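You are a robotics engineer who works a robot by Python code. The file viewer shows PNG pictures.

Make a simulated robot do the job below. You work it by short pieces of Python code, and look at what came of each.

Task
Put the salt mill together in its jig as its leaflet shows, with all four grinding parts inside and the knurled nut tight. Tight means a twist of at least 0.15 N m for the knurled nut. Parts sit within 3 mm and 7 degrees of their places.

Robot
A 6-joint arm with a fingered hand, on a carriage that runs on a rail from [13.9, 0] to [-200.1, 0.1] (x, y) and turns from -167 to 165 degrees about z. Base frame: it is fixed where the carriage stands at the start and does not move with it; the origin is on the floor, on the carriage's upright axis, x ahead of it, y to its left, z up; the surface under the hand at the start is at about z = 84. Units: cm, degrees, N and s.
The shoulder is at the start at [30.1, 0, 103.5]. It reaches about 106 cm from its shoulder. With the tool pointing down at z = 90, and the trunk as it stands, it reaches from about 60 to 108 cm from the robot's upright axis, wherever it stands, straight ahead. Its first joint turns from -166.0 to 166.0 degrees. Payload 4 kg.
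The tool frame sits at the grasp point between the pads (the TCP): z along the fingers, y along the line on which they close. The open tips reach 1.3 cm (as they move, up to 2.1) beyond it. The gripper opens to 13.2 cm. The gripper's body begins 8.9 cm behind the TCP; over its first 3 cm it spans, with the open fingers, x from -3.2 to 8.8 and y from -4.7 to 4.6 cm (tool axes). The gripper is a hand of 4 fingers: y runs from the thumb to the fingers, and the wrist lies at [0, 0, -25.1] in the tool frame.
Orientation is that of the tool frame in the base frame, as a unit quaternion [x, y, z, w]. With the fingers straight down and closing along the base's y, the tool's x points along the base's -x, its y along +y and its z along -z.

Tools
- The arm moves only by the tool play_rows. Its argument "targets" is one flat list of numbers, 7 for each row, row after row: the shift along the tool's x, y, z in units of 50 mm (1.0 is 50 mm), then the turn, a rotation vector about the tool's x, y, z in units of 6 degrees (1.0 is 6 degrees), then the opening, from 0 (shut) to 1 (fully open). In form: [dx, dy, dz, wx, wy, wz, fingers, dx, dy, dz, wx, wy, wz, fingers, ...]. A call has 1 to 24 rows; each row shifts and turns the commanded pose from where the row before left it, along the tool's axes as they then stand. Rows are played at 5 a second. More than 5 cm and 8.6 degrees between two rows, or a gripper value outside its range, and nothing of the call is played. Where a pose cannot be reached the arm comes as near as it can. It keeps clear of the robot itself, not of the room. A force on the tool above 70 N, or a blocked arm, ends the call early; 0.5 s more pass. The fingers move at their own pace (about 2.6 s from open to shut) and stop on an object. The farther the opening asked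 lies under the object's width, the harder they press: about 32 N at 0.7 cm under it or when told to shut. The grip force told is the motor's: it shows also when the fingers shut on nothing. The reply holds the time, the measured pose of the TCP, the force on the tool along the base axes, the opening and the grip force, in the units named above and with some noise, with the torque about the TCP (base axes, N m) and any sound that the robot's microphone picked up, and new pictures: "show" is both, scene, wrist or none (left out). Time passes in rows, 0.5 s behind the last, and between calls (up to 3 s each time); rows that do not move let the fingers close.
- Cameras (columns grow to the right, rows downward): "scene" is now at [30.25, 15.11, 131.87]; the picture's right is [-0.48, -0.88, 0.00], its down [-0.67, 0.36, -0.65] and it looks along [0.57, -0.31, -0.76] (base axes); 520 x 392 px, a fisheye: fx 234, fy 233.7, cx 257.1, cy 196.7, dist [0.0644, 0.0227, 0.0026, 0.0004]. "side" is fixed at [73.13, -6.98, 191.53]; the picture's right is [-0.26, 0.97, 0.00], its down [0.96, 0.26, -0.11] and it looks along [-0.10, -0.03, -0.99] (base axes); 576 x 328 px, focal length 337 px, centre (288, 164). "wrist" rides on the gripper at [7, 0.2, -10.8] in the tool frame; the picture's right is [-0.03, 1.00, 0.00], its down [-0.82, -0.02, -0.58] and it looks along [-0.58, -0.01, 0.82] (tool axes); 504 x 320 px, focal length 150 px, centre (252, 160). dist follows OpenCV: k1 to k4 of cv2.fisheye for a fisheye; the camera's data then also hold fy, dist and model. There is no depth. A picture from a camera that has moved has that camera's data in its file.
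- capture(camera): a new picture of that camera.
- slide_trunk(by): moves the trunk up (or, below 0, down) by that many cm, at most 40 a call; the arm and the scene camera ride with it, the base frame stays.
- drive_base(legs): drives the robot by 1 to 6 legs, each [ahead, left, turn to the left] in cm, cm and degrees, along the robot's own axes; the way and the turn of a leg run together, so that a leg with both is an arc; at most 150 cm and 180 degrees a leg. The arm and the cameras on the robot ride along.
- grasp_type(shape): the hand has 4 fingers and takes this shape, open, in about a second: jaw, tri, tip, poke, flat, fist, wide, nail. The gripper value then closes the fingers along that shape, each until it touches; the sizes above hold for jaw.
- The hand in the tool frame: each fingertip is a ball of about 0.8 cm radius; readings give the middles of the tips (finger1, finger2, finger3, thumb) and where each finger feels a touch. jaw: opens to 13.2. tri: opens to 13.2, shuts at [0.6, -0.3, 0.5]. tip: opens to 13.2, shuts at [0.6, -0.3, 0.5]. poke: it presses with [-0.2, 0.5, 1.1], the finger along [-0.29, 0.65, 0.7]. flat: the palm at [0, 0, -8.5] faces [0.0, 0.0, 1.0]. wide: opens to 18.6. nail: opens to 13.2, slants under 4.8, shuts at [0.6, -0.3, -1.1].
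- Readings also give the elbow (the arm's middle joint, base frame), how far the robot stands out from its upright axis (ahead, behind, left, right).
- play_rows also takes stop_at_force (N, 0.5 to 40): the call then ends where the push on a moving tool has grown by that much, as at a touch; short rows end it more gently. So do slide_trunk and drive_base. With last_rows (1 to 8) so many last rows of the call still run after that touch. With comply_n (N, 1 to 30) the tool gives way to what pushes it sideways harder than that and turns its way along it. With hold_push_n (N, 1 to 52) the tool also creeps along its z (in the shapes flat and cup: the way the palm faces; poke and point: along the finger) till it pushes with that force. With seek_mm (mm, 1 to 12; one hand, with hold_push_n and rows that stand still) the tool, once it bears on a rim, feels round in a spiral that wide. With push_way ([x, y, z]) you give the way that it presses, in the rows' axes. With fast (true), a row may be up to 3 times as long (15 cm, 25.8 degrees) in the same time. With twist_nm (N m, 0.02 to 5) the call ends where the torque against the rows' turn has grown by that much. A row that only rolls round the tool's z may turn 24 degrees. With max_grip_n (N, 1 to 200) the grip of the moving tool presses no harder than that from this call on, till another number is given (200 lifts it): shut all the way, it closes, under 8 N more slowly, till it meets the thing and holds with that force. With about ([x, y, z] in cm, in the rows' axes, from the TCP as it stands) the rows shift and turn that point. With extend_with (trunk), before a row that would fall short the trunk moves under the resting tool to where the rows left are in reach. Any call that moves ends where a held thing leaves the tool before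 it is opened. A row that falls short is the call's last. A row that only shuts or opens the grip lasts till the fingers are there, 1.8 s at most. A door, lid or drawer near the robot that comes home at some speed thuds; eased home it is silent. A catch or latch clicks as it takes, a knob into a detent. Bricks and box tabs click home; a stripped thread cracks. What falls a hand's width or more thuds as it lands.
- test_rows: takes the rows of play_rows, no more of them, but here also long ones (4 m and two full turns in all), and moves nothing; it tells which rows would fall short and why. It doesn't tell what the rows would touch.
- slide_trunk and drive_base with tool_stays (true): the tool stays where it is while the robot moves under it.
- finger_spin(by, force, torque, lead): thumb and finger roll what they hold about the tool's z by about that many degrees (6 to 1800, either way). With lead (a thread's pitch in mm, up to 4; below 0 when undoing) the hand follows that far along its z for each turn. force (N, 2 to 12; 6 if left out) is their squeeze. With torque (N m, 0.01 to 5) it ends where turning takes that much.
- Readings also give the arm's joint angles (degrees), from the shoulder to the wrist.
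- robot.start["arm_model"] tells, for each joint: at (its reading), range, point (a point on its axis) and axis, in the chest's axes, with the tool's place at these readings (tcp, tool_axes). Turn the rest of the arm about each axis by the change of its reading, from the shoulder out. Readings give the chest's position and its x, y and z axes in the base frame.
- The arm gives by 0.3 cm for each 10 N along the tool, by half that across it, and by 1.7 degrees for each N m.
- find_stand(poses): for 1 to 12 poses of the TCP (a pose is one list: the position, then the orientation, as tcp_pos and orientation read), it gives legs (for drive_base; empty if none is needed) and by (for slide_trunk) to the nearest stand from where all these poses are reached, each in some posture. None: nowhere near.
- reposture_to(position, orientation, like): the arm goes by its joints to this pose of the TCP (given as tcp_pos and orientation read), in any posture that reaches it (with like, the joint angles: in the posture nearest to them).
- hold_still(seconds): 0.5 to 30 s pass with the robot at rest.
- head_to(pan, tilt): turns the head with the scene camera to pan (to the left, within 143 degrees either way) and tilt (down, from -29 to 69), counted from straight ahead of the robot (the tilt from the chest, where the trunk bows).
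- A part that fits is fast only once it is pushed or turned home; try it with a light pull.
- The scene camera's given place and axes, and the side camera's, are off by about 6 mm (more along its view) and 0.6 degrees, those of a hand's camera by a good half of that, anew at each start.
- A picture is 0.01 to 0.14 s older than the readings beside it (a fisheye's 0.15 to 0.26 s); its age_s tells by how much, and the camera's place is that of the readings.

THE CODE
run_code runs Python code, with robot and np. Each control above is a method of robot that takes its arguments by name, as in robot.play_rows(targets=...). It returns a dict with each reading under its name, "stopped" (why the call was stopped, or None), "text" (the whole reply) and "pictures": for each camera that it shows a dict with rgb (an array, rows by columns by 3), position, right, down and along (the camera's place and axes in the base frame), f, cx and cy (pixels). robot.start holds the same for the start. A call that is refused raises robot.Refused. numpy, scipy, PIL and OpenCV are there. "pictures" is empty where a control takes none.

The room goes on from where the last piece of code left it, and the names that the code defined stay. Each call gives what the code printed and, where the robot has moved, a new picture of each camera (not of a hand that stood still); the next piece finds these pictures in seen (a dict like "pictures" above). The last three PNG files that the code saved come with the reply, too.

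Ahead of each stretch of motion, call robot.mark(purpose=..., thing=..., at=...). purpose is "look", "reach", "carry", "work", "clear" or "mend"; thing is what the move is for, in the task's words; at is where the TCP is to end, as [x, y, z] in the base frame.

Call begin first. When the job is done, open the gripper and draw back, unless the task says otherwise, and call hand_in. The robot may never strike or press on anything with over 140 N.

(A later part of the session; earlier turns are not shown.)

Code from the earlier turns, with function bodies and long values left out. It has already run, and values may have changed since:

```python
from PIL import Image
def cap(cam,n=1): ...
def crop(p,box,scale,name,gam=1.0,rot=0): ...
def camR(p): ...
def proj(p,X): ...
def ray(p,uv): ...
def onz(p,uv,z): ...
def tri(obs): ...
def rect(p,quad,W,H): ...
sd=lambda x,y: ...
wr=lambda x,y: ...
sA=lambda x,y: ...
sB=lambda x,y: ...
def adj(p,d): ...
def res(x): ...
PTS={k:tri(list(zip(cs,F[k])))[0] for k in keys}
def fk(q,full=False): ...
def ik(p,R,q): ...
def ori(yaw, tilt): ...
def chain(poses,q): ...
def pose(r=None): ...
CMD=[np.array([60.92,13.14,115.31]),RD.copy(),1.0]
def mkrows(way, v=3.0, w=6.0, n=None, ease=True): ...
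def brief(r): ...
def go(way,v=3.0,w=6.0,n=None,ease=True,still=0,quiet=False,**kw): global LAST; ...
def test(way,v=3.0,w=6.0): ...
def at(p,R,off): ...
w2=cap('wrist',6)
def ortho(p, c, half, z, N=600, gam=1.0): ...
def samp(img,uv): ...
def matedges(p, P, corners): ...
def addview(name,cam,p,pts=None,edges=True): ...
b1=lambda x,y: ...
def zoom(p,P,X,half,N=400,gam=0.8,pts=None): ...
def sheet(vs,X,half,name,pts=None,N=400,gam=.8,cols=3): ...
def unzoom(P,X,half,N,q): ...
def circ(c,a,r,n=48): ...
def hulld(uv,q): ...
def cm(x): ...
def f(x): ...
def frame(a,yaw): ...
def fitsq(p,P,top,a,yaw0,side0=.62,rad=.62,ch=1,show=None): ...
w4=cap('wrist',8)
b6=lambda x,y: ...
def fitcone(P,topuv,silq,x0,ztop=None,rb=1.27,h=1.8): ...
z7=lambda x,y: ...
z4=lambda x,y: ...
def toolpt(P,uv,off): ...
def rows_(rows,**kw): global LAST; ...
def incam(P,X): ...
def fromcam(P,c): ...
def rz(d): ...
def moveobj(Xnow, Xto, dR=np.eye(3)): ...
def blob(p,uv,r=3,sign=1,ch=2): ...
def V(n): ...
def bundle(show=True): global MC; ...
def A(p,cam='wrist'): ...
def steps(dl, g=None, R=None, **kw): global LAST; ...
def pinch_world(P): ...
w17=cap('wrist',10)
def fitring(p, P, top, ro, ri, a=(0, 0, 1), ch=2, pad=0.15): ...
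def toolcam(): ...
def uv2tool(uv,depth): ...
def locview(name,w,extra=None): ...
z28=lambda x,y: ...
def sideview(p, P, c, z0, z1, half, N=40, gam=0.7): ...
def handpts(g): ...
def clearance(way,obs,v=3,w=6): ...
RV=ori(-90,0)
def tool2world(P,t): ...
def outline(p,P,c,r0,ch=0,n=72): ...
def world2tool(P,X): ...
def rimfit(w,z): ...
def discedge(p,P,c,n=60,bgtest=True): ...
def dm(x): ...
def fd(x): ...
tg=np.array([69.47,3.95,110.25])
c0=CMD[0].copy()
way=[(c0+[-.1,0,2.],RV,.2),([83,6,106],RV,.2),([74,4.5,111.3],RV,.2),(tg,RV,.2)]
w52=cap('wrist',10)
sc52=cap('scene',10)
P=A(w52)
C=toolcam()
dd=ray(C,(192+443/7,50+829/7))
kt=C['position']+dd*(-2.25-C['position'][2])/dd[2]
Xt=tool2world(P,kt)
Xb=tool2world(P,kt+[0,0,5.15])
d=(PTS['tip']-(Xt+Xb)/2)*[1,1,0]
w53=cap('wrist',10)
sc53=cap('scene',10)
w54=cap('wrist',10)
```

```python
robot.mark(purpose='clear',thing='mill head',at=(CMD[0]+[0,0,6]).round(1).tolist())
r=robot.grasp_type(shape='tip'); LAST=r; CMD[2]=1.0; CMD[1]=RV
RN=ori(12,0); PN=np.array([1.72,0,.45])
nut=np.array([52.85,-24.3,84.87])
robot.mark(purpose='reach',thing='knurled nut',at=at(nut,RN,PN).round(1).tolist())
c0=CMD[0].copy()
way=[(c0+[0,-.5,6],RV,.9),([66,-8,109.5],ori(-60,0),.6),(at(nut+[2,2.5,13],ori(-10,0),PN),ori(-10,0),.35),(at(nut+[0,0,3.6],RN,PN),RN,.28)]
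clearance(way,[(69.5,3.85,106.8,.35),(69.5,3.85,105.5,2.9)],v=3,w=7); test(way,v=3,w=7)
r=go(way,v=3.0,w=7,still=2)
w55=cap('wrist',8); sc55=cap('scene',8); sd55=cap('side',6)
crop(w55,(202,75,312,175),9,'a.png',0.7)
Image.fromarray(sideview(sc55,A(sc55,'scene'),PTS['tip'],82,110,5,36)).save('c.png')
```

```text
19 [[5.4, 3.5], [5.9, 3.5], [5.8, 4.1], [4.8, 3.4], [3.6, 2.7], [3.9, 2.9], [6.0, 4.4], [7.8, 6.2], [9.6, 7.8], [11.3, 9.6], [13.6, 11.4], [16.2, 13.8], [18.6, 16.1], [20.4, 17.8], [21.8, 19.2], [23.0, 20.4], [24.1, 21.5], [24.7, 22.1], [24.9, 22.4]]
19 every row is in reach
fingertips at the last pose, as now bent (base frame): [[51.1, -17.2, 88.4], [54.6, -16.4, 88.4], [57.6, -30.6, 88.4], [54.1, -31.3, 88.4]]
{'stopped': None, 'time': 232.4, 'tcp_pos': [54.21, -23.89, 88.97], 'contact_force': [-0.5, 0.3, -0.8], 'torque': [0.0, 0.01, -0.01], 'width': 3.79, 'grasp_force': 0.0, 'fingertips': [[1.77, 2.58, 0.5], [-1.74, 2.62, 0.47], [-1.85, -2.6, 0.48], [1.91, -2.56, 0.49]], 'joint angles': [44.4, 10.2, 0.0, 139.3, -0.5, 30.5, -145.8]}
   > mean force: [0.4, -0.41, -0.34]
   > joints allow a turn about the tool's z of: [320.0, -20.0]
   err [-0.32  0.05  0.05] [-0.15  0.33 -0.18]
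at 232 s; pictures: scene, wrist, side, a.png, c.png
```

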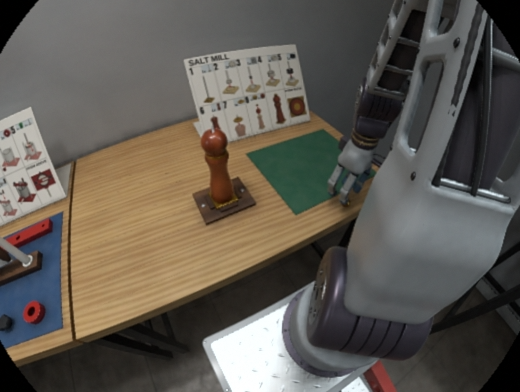

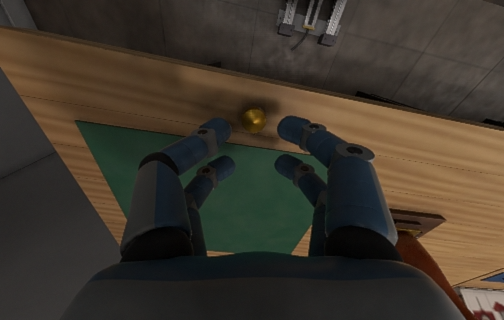

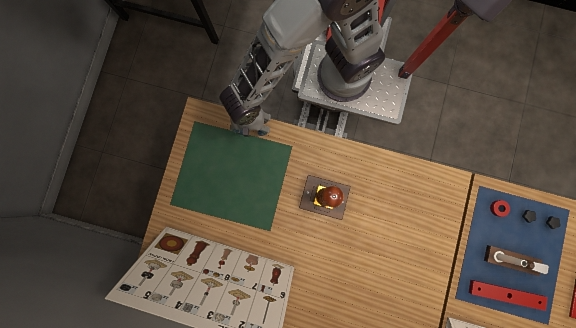

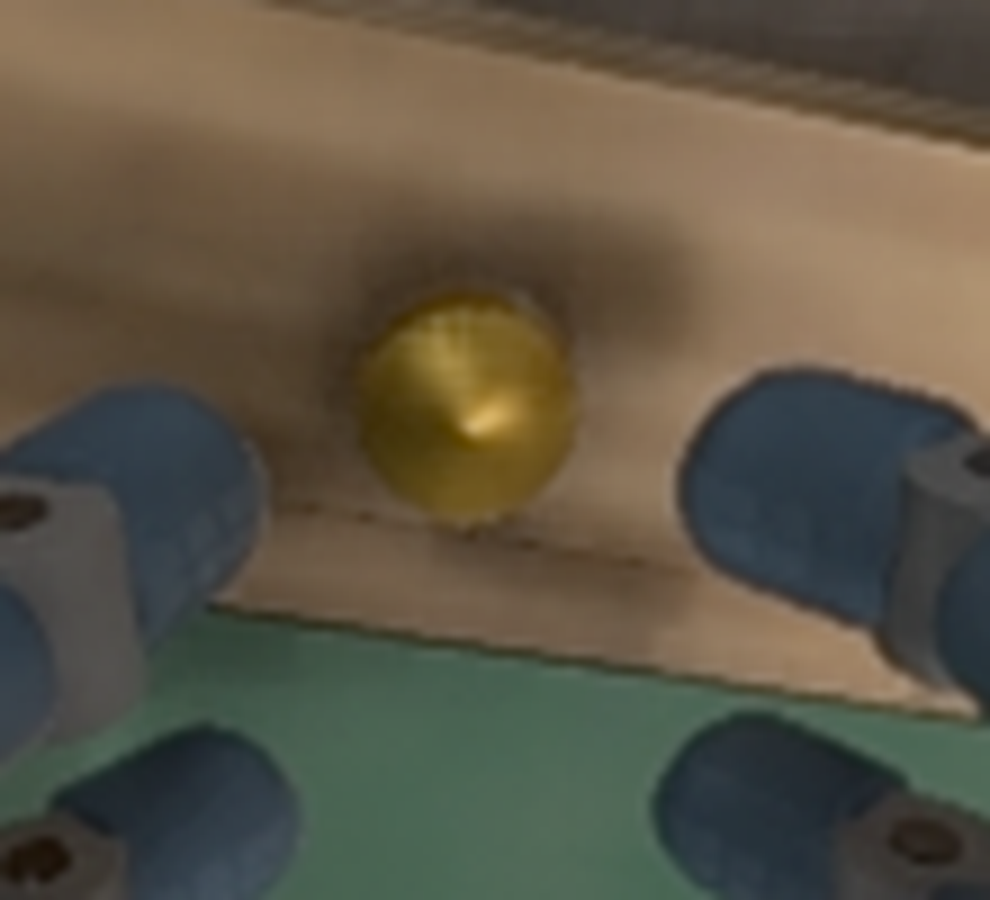

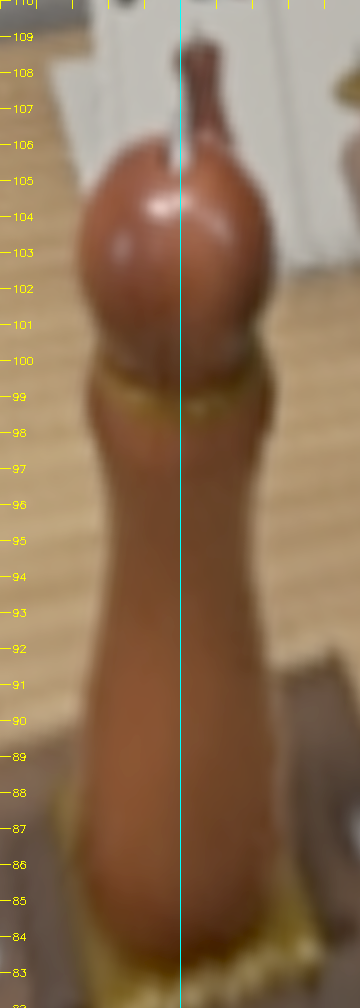

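```python
apex=lambda x,y:(202+x/9,75+y/9)
addview('w55','wrist',w55,{'apex':apex(468,433)})
# apex in the earlier side views (read from the upright-plane pictures)
Xn=np.array([52.81856289,-24.3120985,84.98553305])
def sv2uv(w_,u,z):
    P_=A(w_); v=Xn[:2]-P_['position'][:2]; v/=np.linalg.norm(v); return proj(P_,np.r_[Xn[:2]+u*np.array([v[1],-v[0]]),z])[0]
V('w17')['pts']['apex']=sv2uv(w17,.06,85.87); V('w2')['pts']['apex']=sv2uv(w2,.03,85.92); V('w4')['pts']['apex']=sv2uv(w4,.1,85.9)
PTS['apex']=np.array([52.87,-24.3,85.9])
bundle(False); P=A(w55); print(w55['dv'].round(2),PTS['apex'])
C=toolcam(); PN=uv2tool((254.5,129.9),(np.array([1.8,0,.48])-C['position'])@C['along']); print(PN)
Xa=onz(P,apex(468,433),PTS['apex'][2]); Xr=onz(P,apex(467,415),PTS['apex'][2]-.55); print(Xa,Xr)
d=np.r_[(Xa+Xr)[:2]/2,PTS['apex'][2]-1.0]-tool2world(P,PN); print(d)
c0=CMD[0].copy()
r=go([(c0+d*[1,1,.5],RN,.28),(c0+d,RN,.28)],v=.55,stop_at_force=2.5)
w56=cap('wrist',10); sc56=cap('scene',8)
crop(w56,(217,95,292,165),13,'a.png',0.6)
```

```text
w55 70
[-0.03 -0.04  0.01 -0.04 -0.02 -0.04] [ 52.91059326 -24.28874984  85.92466353]
[1.74345279e+00 9.04774924e-05 4.39875341e-01]
[ 52.9289442  -24.28256879  85.92466353] [ 52.93467632 -24.28716636  85.37466353]
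[ 0.42565846  0.06324958 -3.58297164]
{'stopped': "stopped in row 9: the force on the tool changed by as much as was asked; the commanded pose now lies on the row's line, as far along as the tool got", 'time': 234.9, 'tcp_pos': [54.77, -23.86, 85.67], 'contact_force': [0.3, 0.0, 1.1], 'torque': [0.03, 0.05, -0.02], 'width': 3.77, 'grasp_force': 0.1, 'fingertips': [[1.77, 2.58, 0.5], [-1.74, 2.62, 0.47], [-1.85, -2.6, 0.48], [1.91, -2.56, 0.49]], 'joint angles': [43.9, 15.2, 0.0, 140.1, -0.5, 24.8, -145.3]}
   > touch: [-, [-2.24, 2.61, 1.37], -, -]
   > joints allow a turn about the tool's z of: [320.0, -20.0]
   > stopped in row 9: the force on the tool changed by as much as was asked; the commanded pose now lies on the row's line, as far along as the tool got
   err [-0.19  0.02  0.33] [-0.14  0.22 -0.18]
at 235 s; pictures: scene, wrist, side, a.png
```

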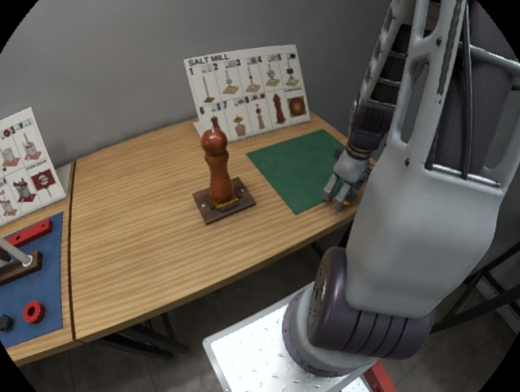

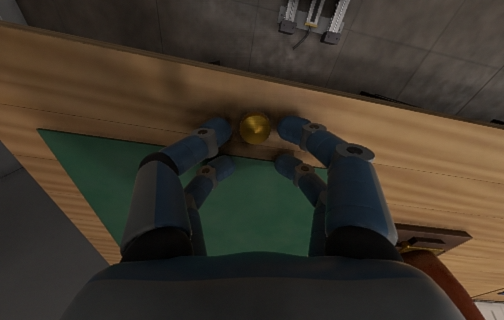

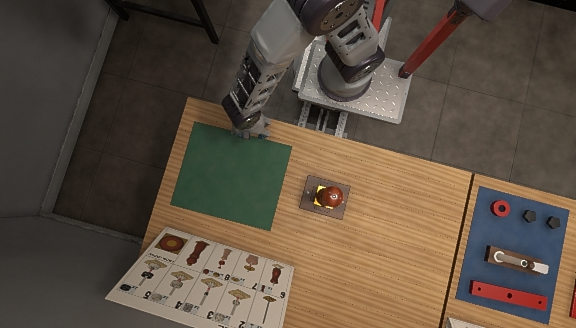

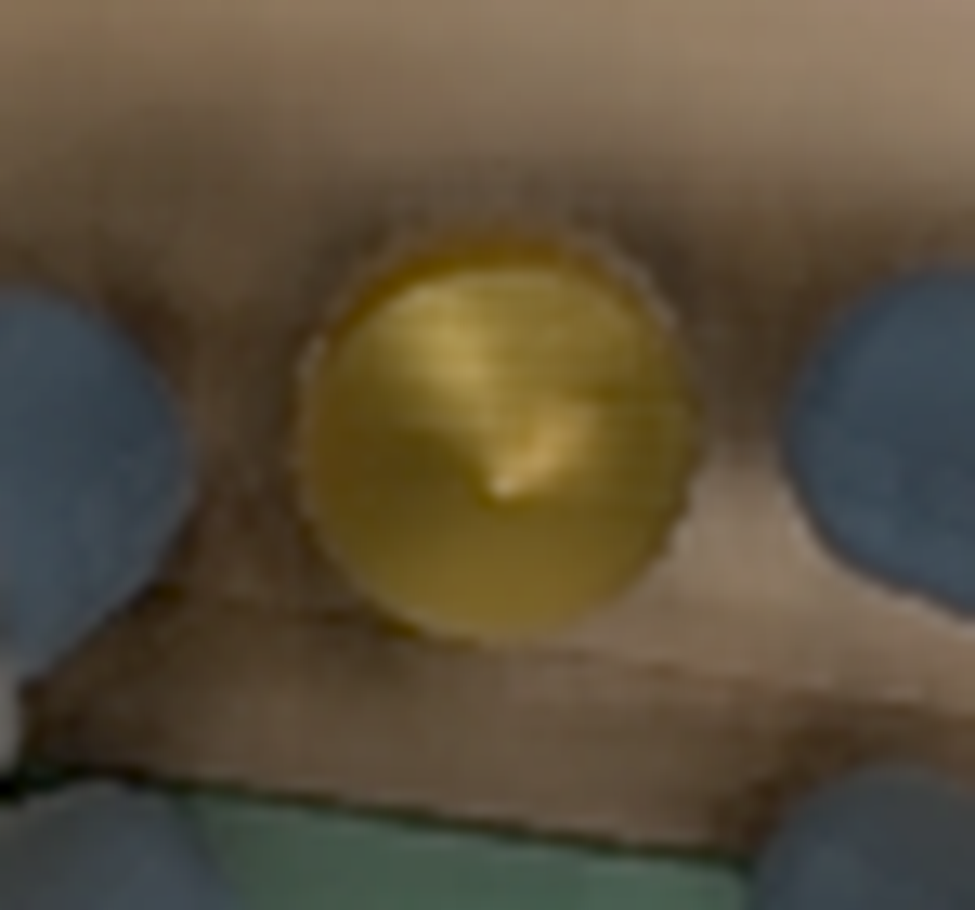

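```python
CMD[1]=RN
r=steps([RN@np.array([-.03,.07,0]),[0,0,0]],g=[.255,.1],max_grip_n=8)
w57=cap('wrist',10)
crop(w57,(217,95,292,165),13,'a.png',0.6)
```

```text
{'stopped': None, 'time': 236.0, 'tcp_pos': [54.79, -23.68, 85.67], 'contact_force': [-0.5, -1.4, 1.2], 'torque': [-0.04, 0.03, 0.0], 'width': 2.18, 'grasp_force': 8.1, 'fingertips': [[1.73, 1.71, 0.36], [-1.76, 0.83, 0.11], [-1.88, -0.83, 0.13], [1.94, -1.92, 0.52]], 'joint angles': [43.6, 15.1, 0.0, 140.1, -0.7, 24.8, -144.9]}
   > touch: [[1.93, 1.09, 0.4], -, -, [1.83, -1.31, 0.51]]
   > joints allow a turn about the tool's z of: [320.0, -20.0]
   err [0.01 0.11 0.  ]
at 236 s; pictures: scene, wrist, side, a.png
```

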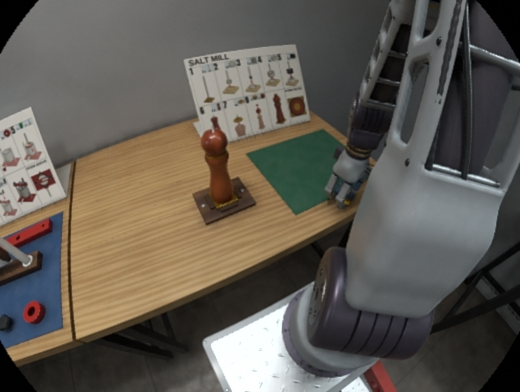

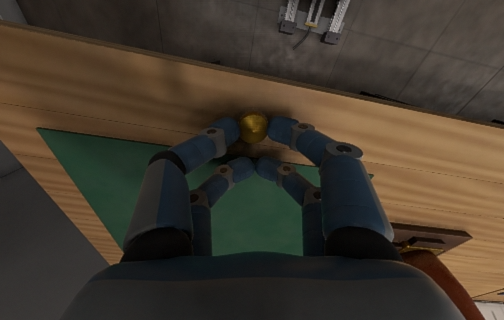

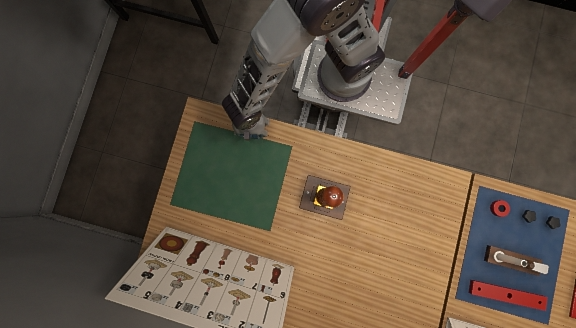

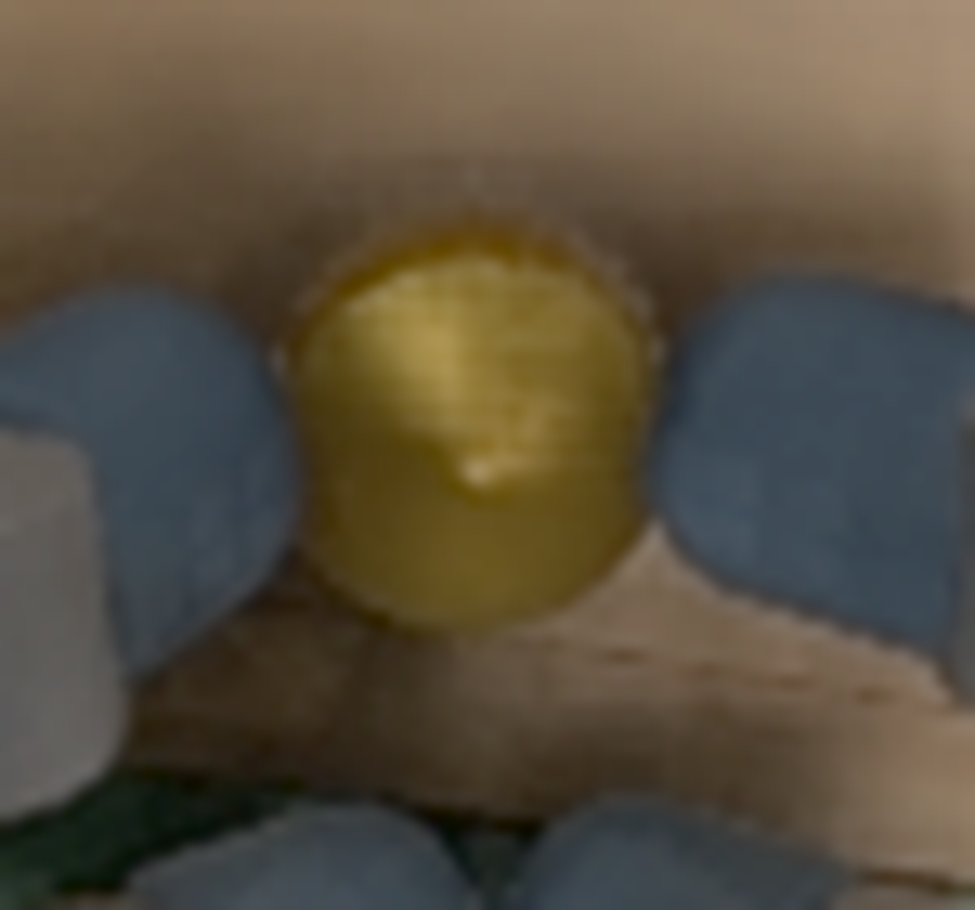

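```python
robot.mark(purpose='carry',thing='knurled nut',at=at([69.5,3.85,107.9],RN,PN).round(1).tolist())
r=steps([[0,0,.3],[0,0,.6],[0,0,.7],[0,0,.4]])
w58=cap('wrist',10); sc58=cap('scene',8)
crop(w58,(217,95,292,165),13,'a.png',0.6)
```

```text
{'stopped': None, 'time': 237.2, 'tcp_pos': [54.77, -23.69, 87.69], 'contact_force': [0.0, 0.3, -0.3], 'torque': [-0.03, 0.01, -0.01], 'width': 2.1, 'grasp_force': 7.9, 'fingertips': [[1.73, 1.71, 0.36], [-1.81, 0.7, 0.14], [-1.88, -0.83, 0.13], [1.94, -1.92, 0.52]], 'joint angles': [43.7, 12.3, 0.0, 139.5, -0.5, 28.2, -145.0]}
   > touch: [[1.83, 1.1, 0.38], -, -, [1.74, -1.29, 0.51]]
   > joints allow a turn about the tool's z of: [310.0, -20.0]
   err [-0.01  0.1   0.02]
at 237 s; pictures: scene, wrist, side, a.png
```

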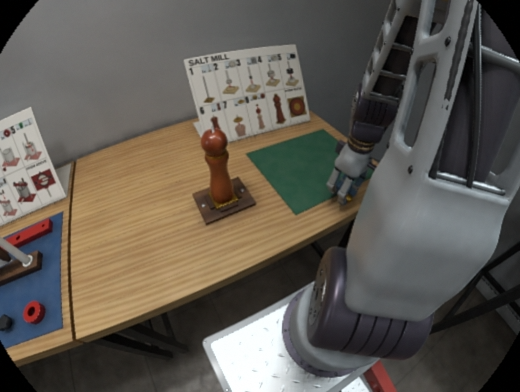

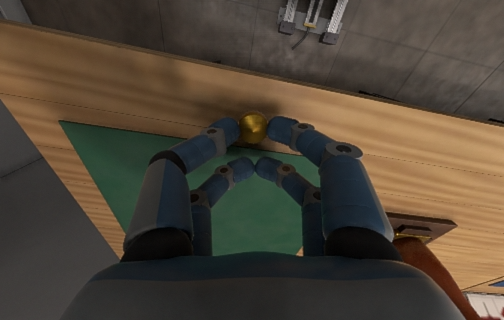

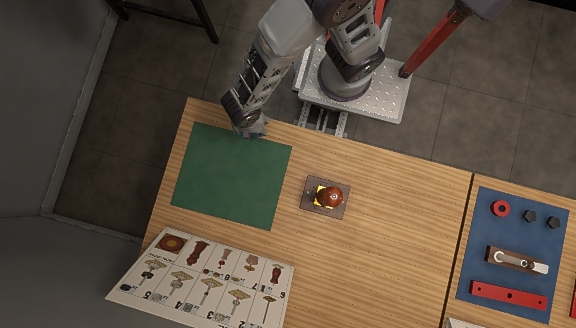

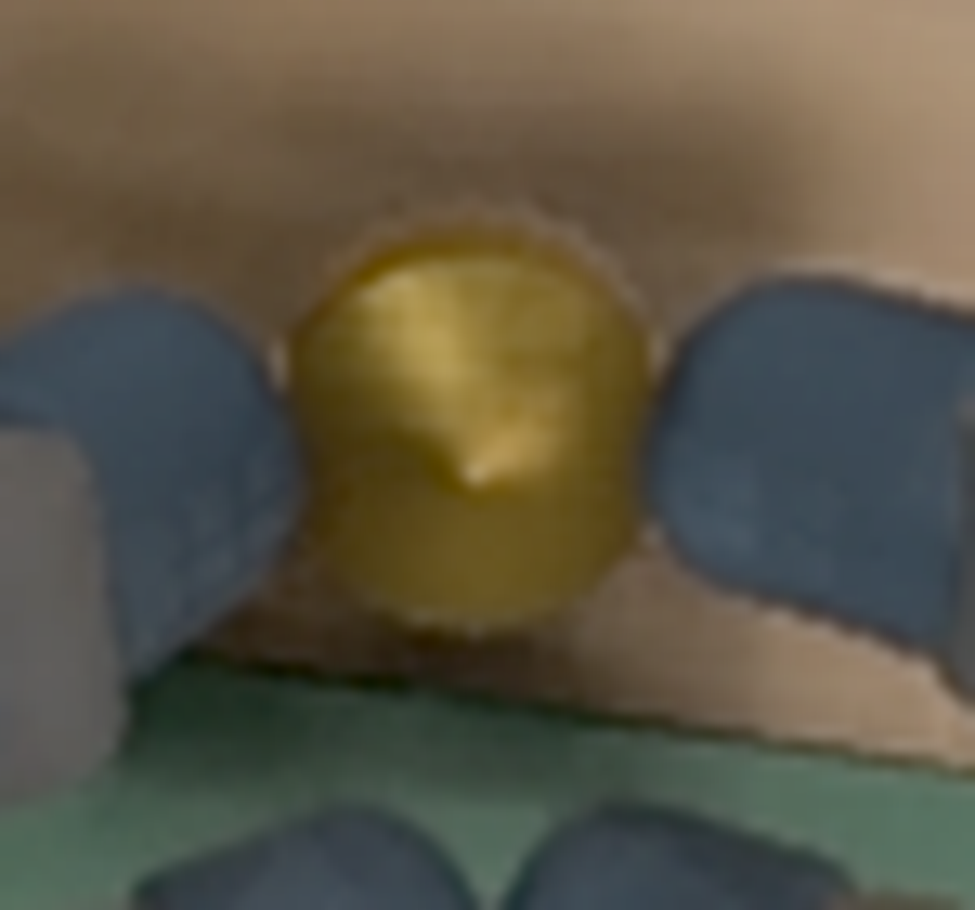

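```python
ap2=lambda x,y:(217+x/13,95+y/13)
addview('w56','wrist',w56,{'apex':ap2(500,490)}); bundle(False); print(w56['dv'].round(2),PTS['apex'])
at0=world2tool(A(w56),onz(A(w56),ap2(500,490),PTS['apex'][2])); print(at0)
C=toolcam(); dd=ray(C,ap2(475,478)); ntool=C['position']+dd*(at0[2]-C['position'][2])/dd[2]; print(ntool)
CMD[0]=CMD[0]+np.array([0,.08,0])
tipx=np.array([69.5,3.85,106.75])
pre=tipx+RN@np.array([2.3,0,0])+[0,0,2.07+.9]
way=[(at([57,-16,103],RN,ntool),RN,.1),(at(pre+[-2.5,-4,.8],RN,ntool),RN,.1),(at(pre,RN,ntool),RN,.1)]
clearance(way,[(69.5,3.85,106.8,.35),(69.5,3.85,105.5,2.9)],v=2.4)
r=go(way,v=2.4,still=2)
w59=cap('wrist',10); sc59=cap('scene',10)
crop(w59,(207,80,302,185),10,'a.png',0.7)
crop(sc59,(185,100,245,160),16,'b.png',0.7)
```

```text
w56 51
[-0.1  -0.04  0.06 -0.02 -0.08 -0.04] [ 52.9144599  -24.26206297  85.94037154]
[ 1.81684895  0.048485   -0.23110566]
[ 1.89841699 -0.09899757 -0.23110566]
20 [[25.2, 22.6], [24.6, 22.1], [23.7, 21.1], [22.6, 20.1], [21.4, 18.9], [20.2, 17.6], [18.8, 16.3], [17.4, 14.8], [15.9, 13.4], [14.2, 11.9], [12.5, 10.4], [10.8, 8.9], [9.2, 7.3], [7.5, 5.9], [5.8, 4.5], [4.2, 3.5], [2.6, 3.3], [1.7, 3.0], [1.6, 2.7], [1.7, 2.5]]
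{'stopped': None, 'time': 241.7, 'tcp_pos': [69.22, 3.8, 109.37], 'contact_force': [0.0, -0.2, -0.4], 'torque': [0.03, -0.04, -0.01], 'width': 2.0, 'grasp_force': 7.4, 'fingertips': [[1.78, 1.83, 0.56], [-1.81, 0.7, 0.14], [-1.88, -0.83, 0.13], [1.92, -1.86, 0.52]], 'joint angles': [-5.4, -0.7, 0.0, 114.4, 0.3, 66.8, -96.5]}
   > mean force: [0.11, 0.11, -0.17]
   > touch: [[1.9, 1.2, 0.41], -, -, [1.77, -1.33, 0.56]]
   > joints allow a turn about the tool's z of: [270.0, -70.0]
   err [ 0.13 -0.06 -0.12] [ 0.19  0.37 -0.18]
at 242 s; pictures: scene, wrist, side, a.png, b.png
```

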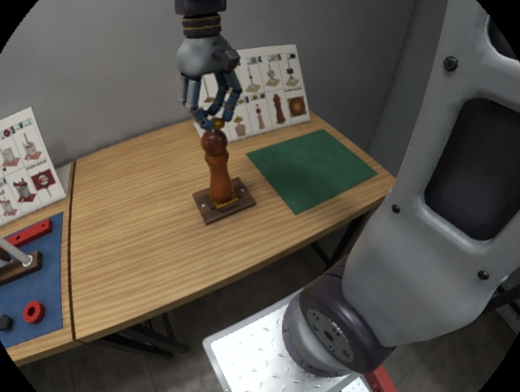

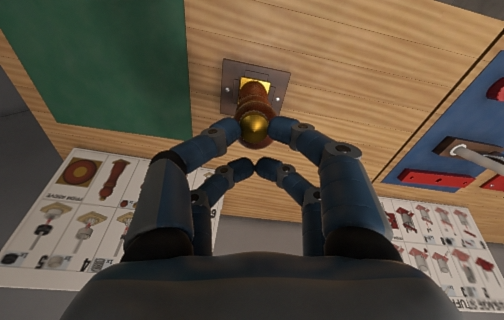

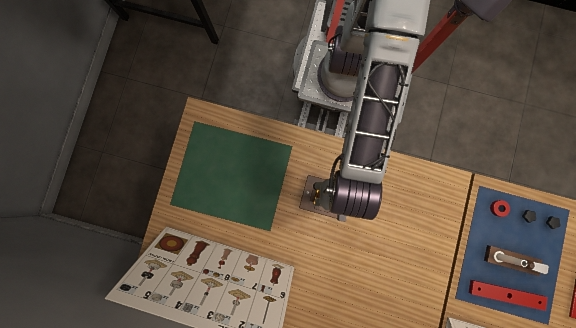

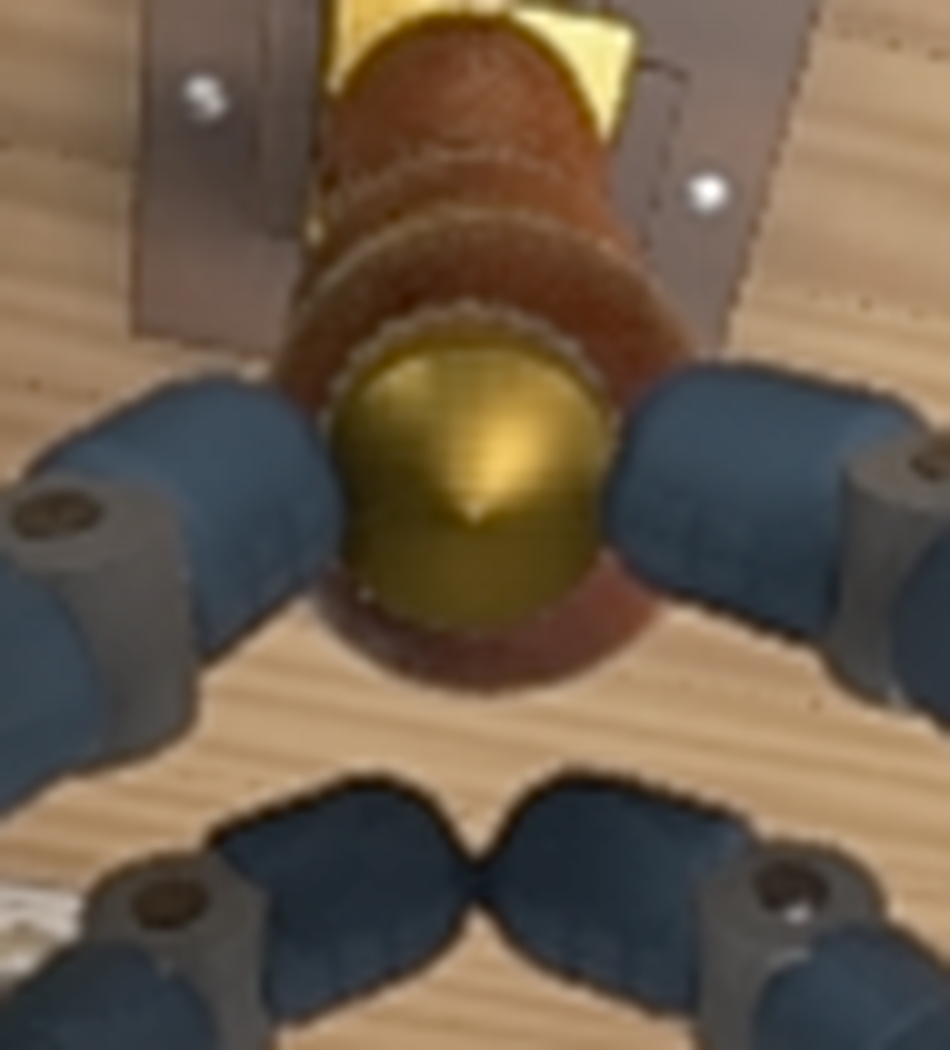

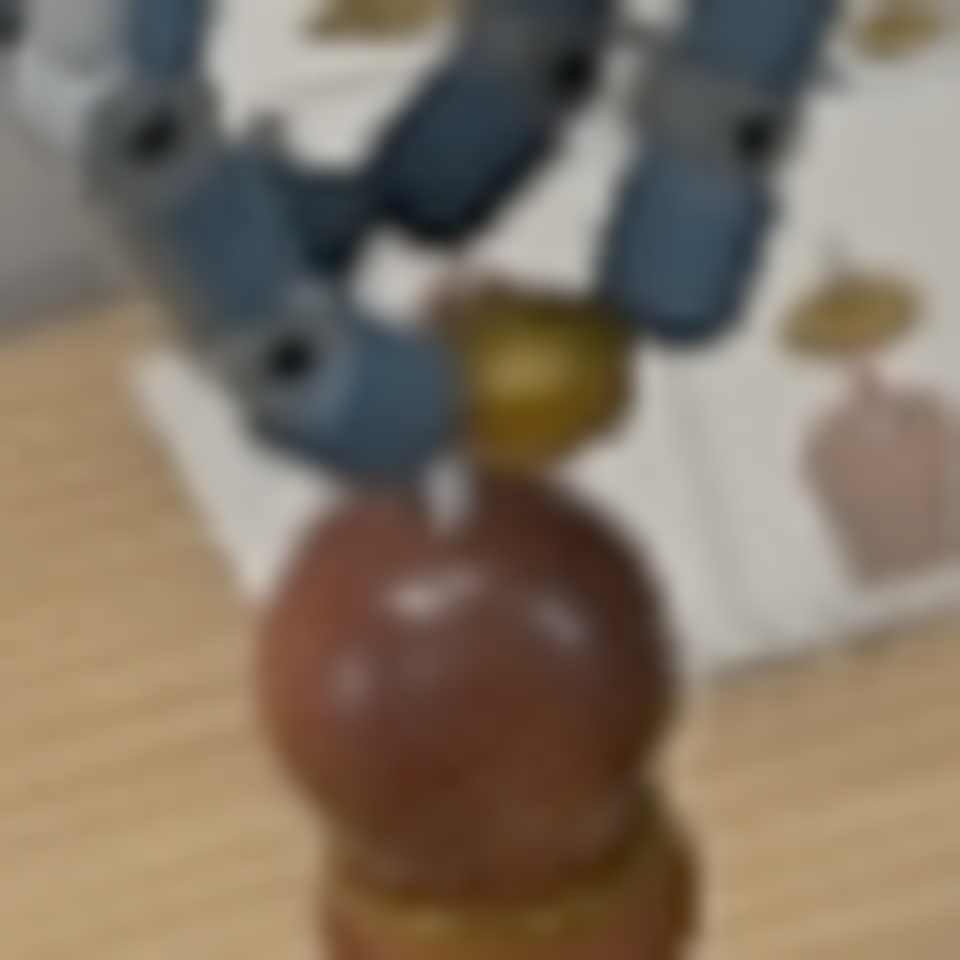

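```python
addview('w59','wrist',w59,{'s1':blob(w59,(227.5,89.7)),'s2':blob(w59,(277.8,99.0))}); bundle(False); P=A(w59); print(w59['dv'].round(2),PTS['tip'].round(2))
C=toolcam(); dd=ray(C,(254.6,131.9)); ntool=C['position']+dd*(-.23-C['position'][2])/dd[2]; Xa=tool2world(P,ntool); print(ntool,Xa)
d=PTS['tip']+[0,0,2.07+.45]-Xa; print(d)
r=go([(CMD[0]+d,RN,.1)],v=.9,still=1)
w60=cap('wrist',10); sc60=cap('scene',12)
addview('w60','wrist',w60,{}); P=A(w60)
for k in('s1','s2'):
    u=proj(P,PTS[k])[0]; V('w60')['pts'][k]=blob(w60,u); print(k,(V('w60')['pts'][k]-u).round(2))
bundle(False); P=A(w60); print(w60['dv'].round(2))
crop(w60,(217,95,292,165),13,'a.png',0.7)
Image.fromarray(sideview(sc60,A(sc60,'scene'),PTS['tip'],101,111,4,90)).save('b.png')
print(tool2world(P,ntool),PTS['tip'])
```

```text
w59 95
[ 0.    0.02  0.05  0.05 -0.03 -0.05] [ 69.47   3.85 106.76]
[ 1.87959338 -0.02678408 -0.23      ] [ 67.2823322    3.27516415 109.59462279]
[ 2.18635552  0.57618659 -0.31727444]
{'stopped': None, 'time': 243.2, 'tcp_pos': [71.37, 4.35, 109.05], 'contact_force': [-0.2, 0.7, -0.4], 'torque': [0.02, -0.04, 0.0], 'width': 2.0, 'grasp_force': 8.6, 'fingertips': [[1.78, 1.83, 0.56], [-1.81, 0.7, 0.14], [-1.88, -0.83, 0.13], [1.92, -1.86, 0.52]], 'joint angles': [-5.9, 2.3, 0.0, 111.4, 0.3, 66.7, -96.1]}
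   > touch: [[1.92, 1.17, 0.51], -, -, [1.74, -1.31, 0.47]]
   > joints allow a turn about the tool's z of: [260.0, -70.0]
   err [ 0.1  -0.09 -0.12] [ 0.19  0.37 -0.18]
w60 93
s1 [0.37 0.5 ]
s2 [0.49 0.76]
[-0.06 -0.06  0.03 -0.12  0.04 -0.09]
[ 69.53707769   3.93676281 109.35530378] [ 69.45745071   3.8611604  106.77352608]
at 243 s; pictures: scene, wrist, side, a.png, b.png
```

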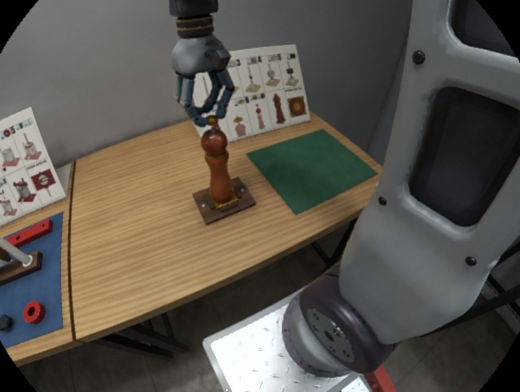

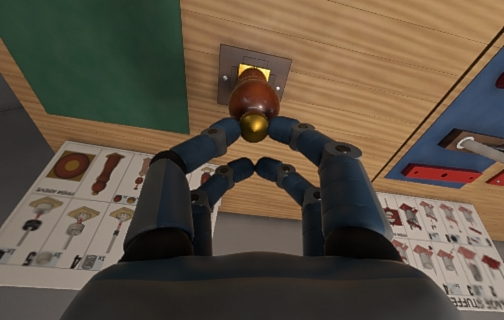

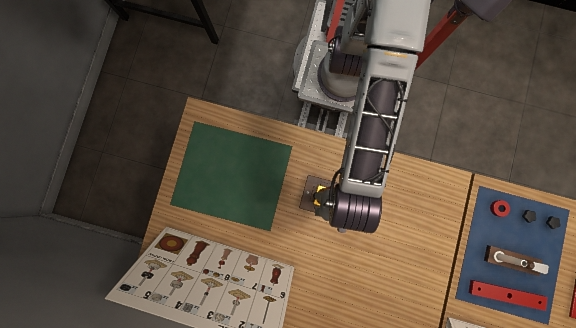

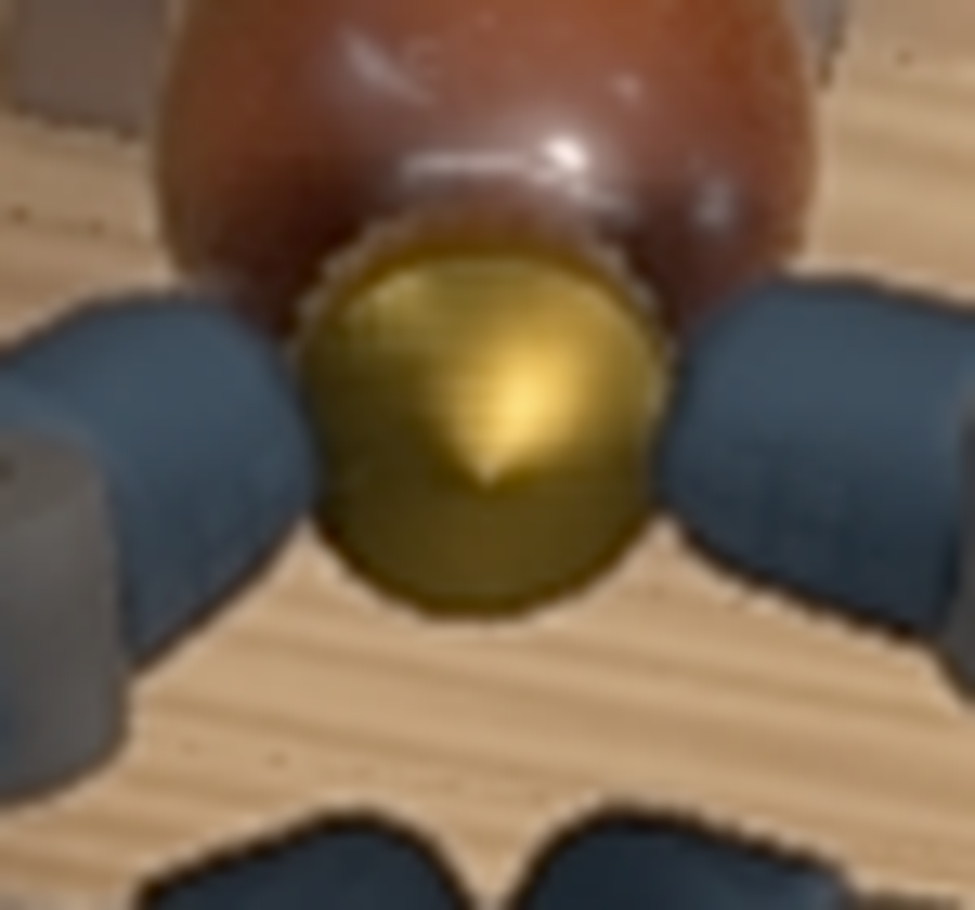

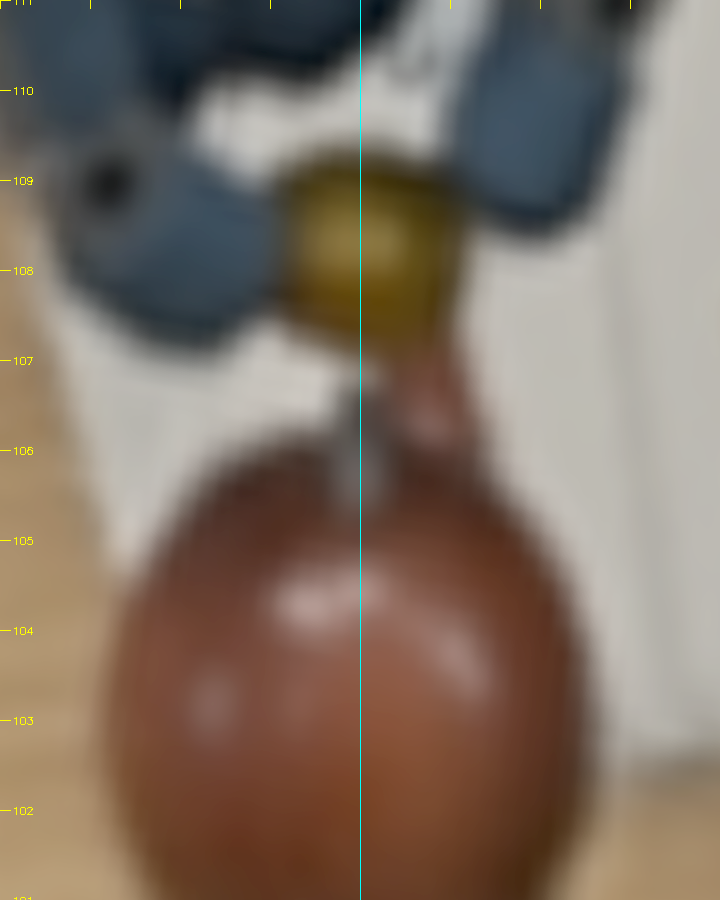

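```python
z_hover=CMD[0][2]
r=steps([[-.05,-.05,-.1]]+[[0,0,-.12]]*14,stop_at_force=2.0)
w61=cap('wrist',10); sc61=cap('scene',12)
crop(w61,(217,95,292,165),13,'a.png',0.7)
Image.fromarray(sideview(sc61,A(sc61,'scene'),PTS['tip'],101,111,4,90)).save('b.png')
```

```text
{'stopped': "stopped in row 8: the force on the tool changed by as much as was asked; the commanded pose now lies on the row's line, as far along as the tool got", 'time': 245.3, 'tcp_pos': [71.35, 4.3, 108.52], 'contact_force': [-1.1, -0.5, -0.2], 'torque': [0.02, 0.04, -0.01], 'width': 2.09, 'grasp_force': 7.9, 'fingertips': [[1.8, 1.7, 0.49], [-1.81, 0.7, 0.14], [-1.88, -0.83, 0.13], [1.92, -1.86, 0.52]], 'joint angles': [-5.8, 2.5, 0.0, 112.1, 0.3, 65.8, -96.1]}
   > touch: [[1.87, 1.19, 0.5], -, -, [1.83, -1.27, 0.56]]
   > joints allow a turn about the tool's z of: [260.0, -70.0]
   > stopped in row 8: the force on the tool changed by as much as was asked; the commanded pose now lies on the row's line, as far along as the tool got
   err [ 0.13 -0.09  1.13]
at 245 s; pictures: scene, wrist, side, a.png, b.png
```

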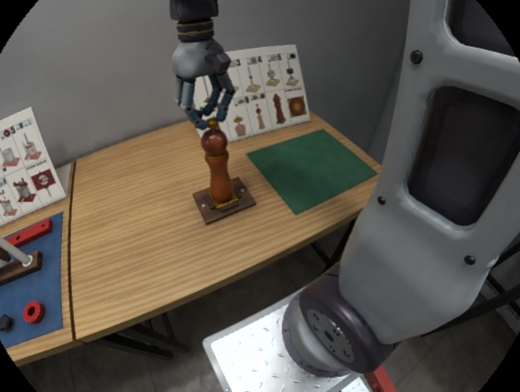

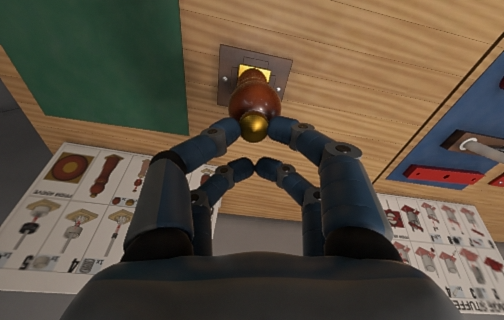

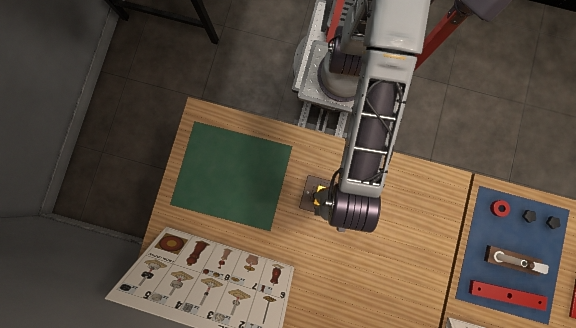

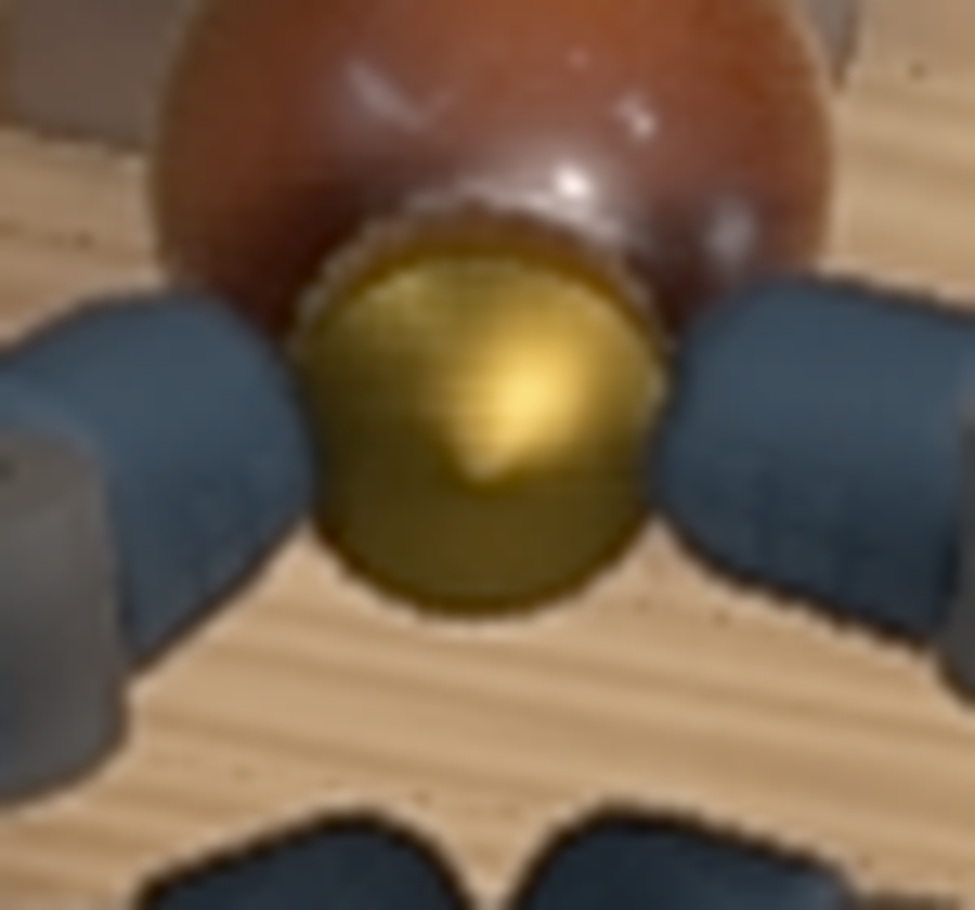

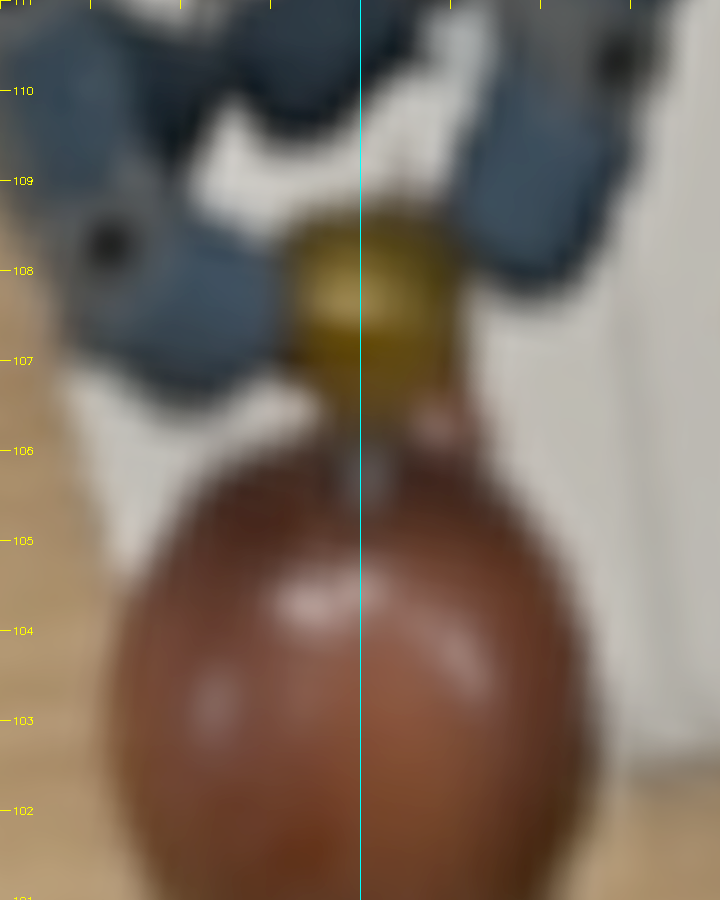

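```python
robot.mark(purpose='work',thing='knurled nut',at=[71.35,4.3,107.4])
ABOUT=[1.86,-0.04,0.5]
wz=[.5,1.0]+[1.4]*20+[1.0,.5]
r=rows_([[0,0,0,0,0,a,.1] for a in wz],about=ABOUT,hold_push_n=3,twist_nm=0.15)
print(r['orientation'],sum(wz)*6)
p_,R_=pose(); print('nut axis',(p_+R_@np.array(ABOUT)).round(2))
w62=cap('wrist',10); sc62=cap('scene',12)
crop(w62,(217,85,292,165),12,'a.png',0.7)
Image.fromarray(sideview(sc62,A(sc62,'scene'),PTS['tip'],101,111,4,90)).save('b.png')
```

```text
{'stopped': None, 'time': 250.5, 'tcp_pos': [67.64, 3.68, 107.79], 'contact_force': [-1.7, 0.7, 2.1], 'torque': [0.04, -0.05, 0.03], 'width': 2.09, 'grasp_force': 7.6, 'fingertips': [[1.79, 1.7, 0.4], [-1.81, 0.7, 0.14], [-1.88, -0.83, 0.13], [1.88, -1.85, 0.54]], 'joint angles': [-5.4, -2.3, 0.0, 118.7, 0.3, 63.7, 89.4]}
   > touch: [[1.91, 1.1, 0.38], -, -, [1.82, -1.34, 0.51]]
   > joints allow a turn about the tool's z of: [80.0, -260.0]
[0.999, 0.052, 0.0, -0.003] 186.0
nut axis [ 69.49   3.92 107.29]
at 251 s; pictures: scene, wrist, side, a.png, b.png
```

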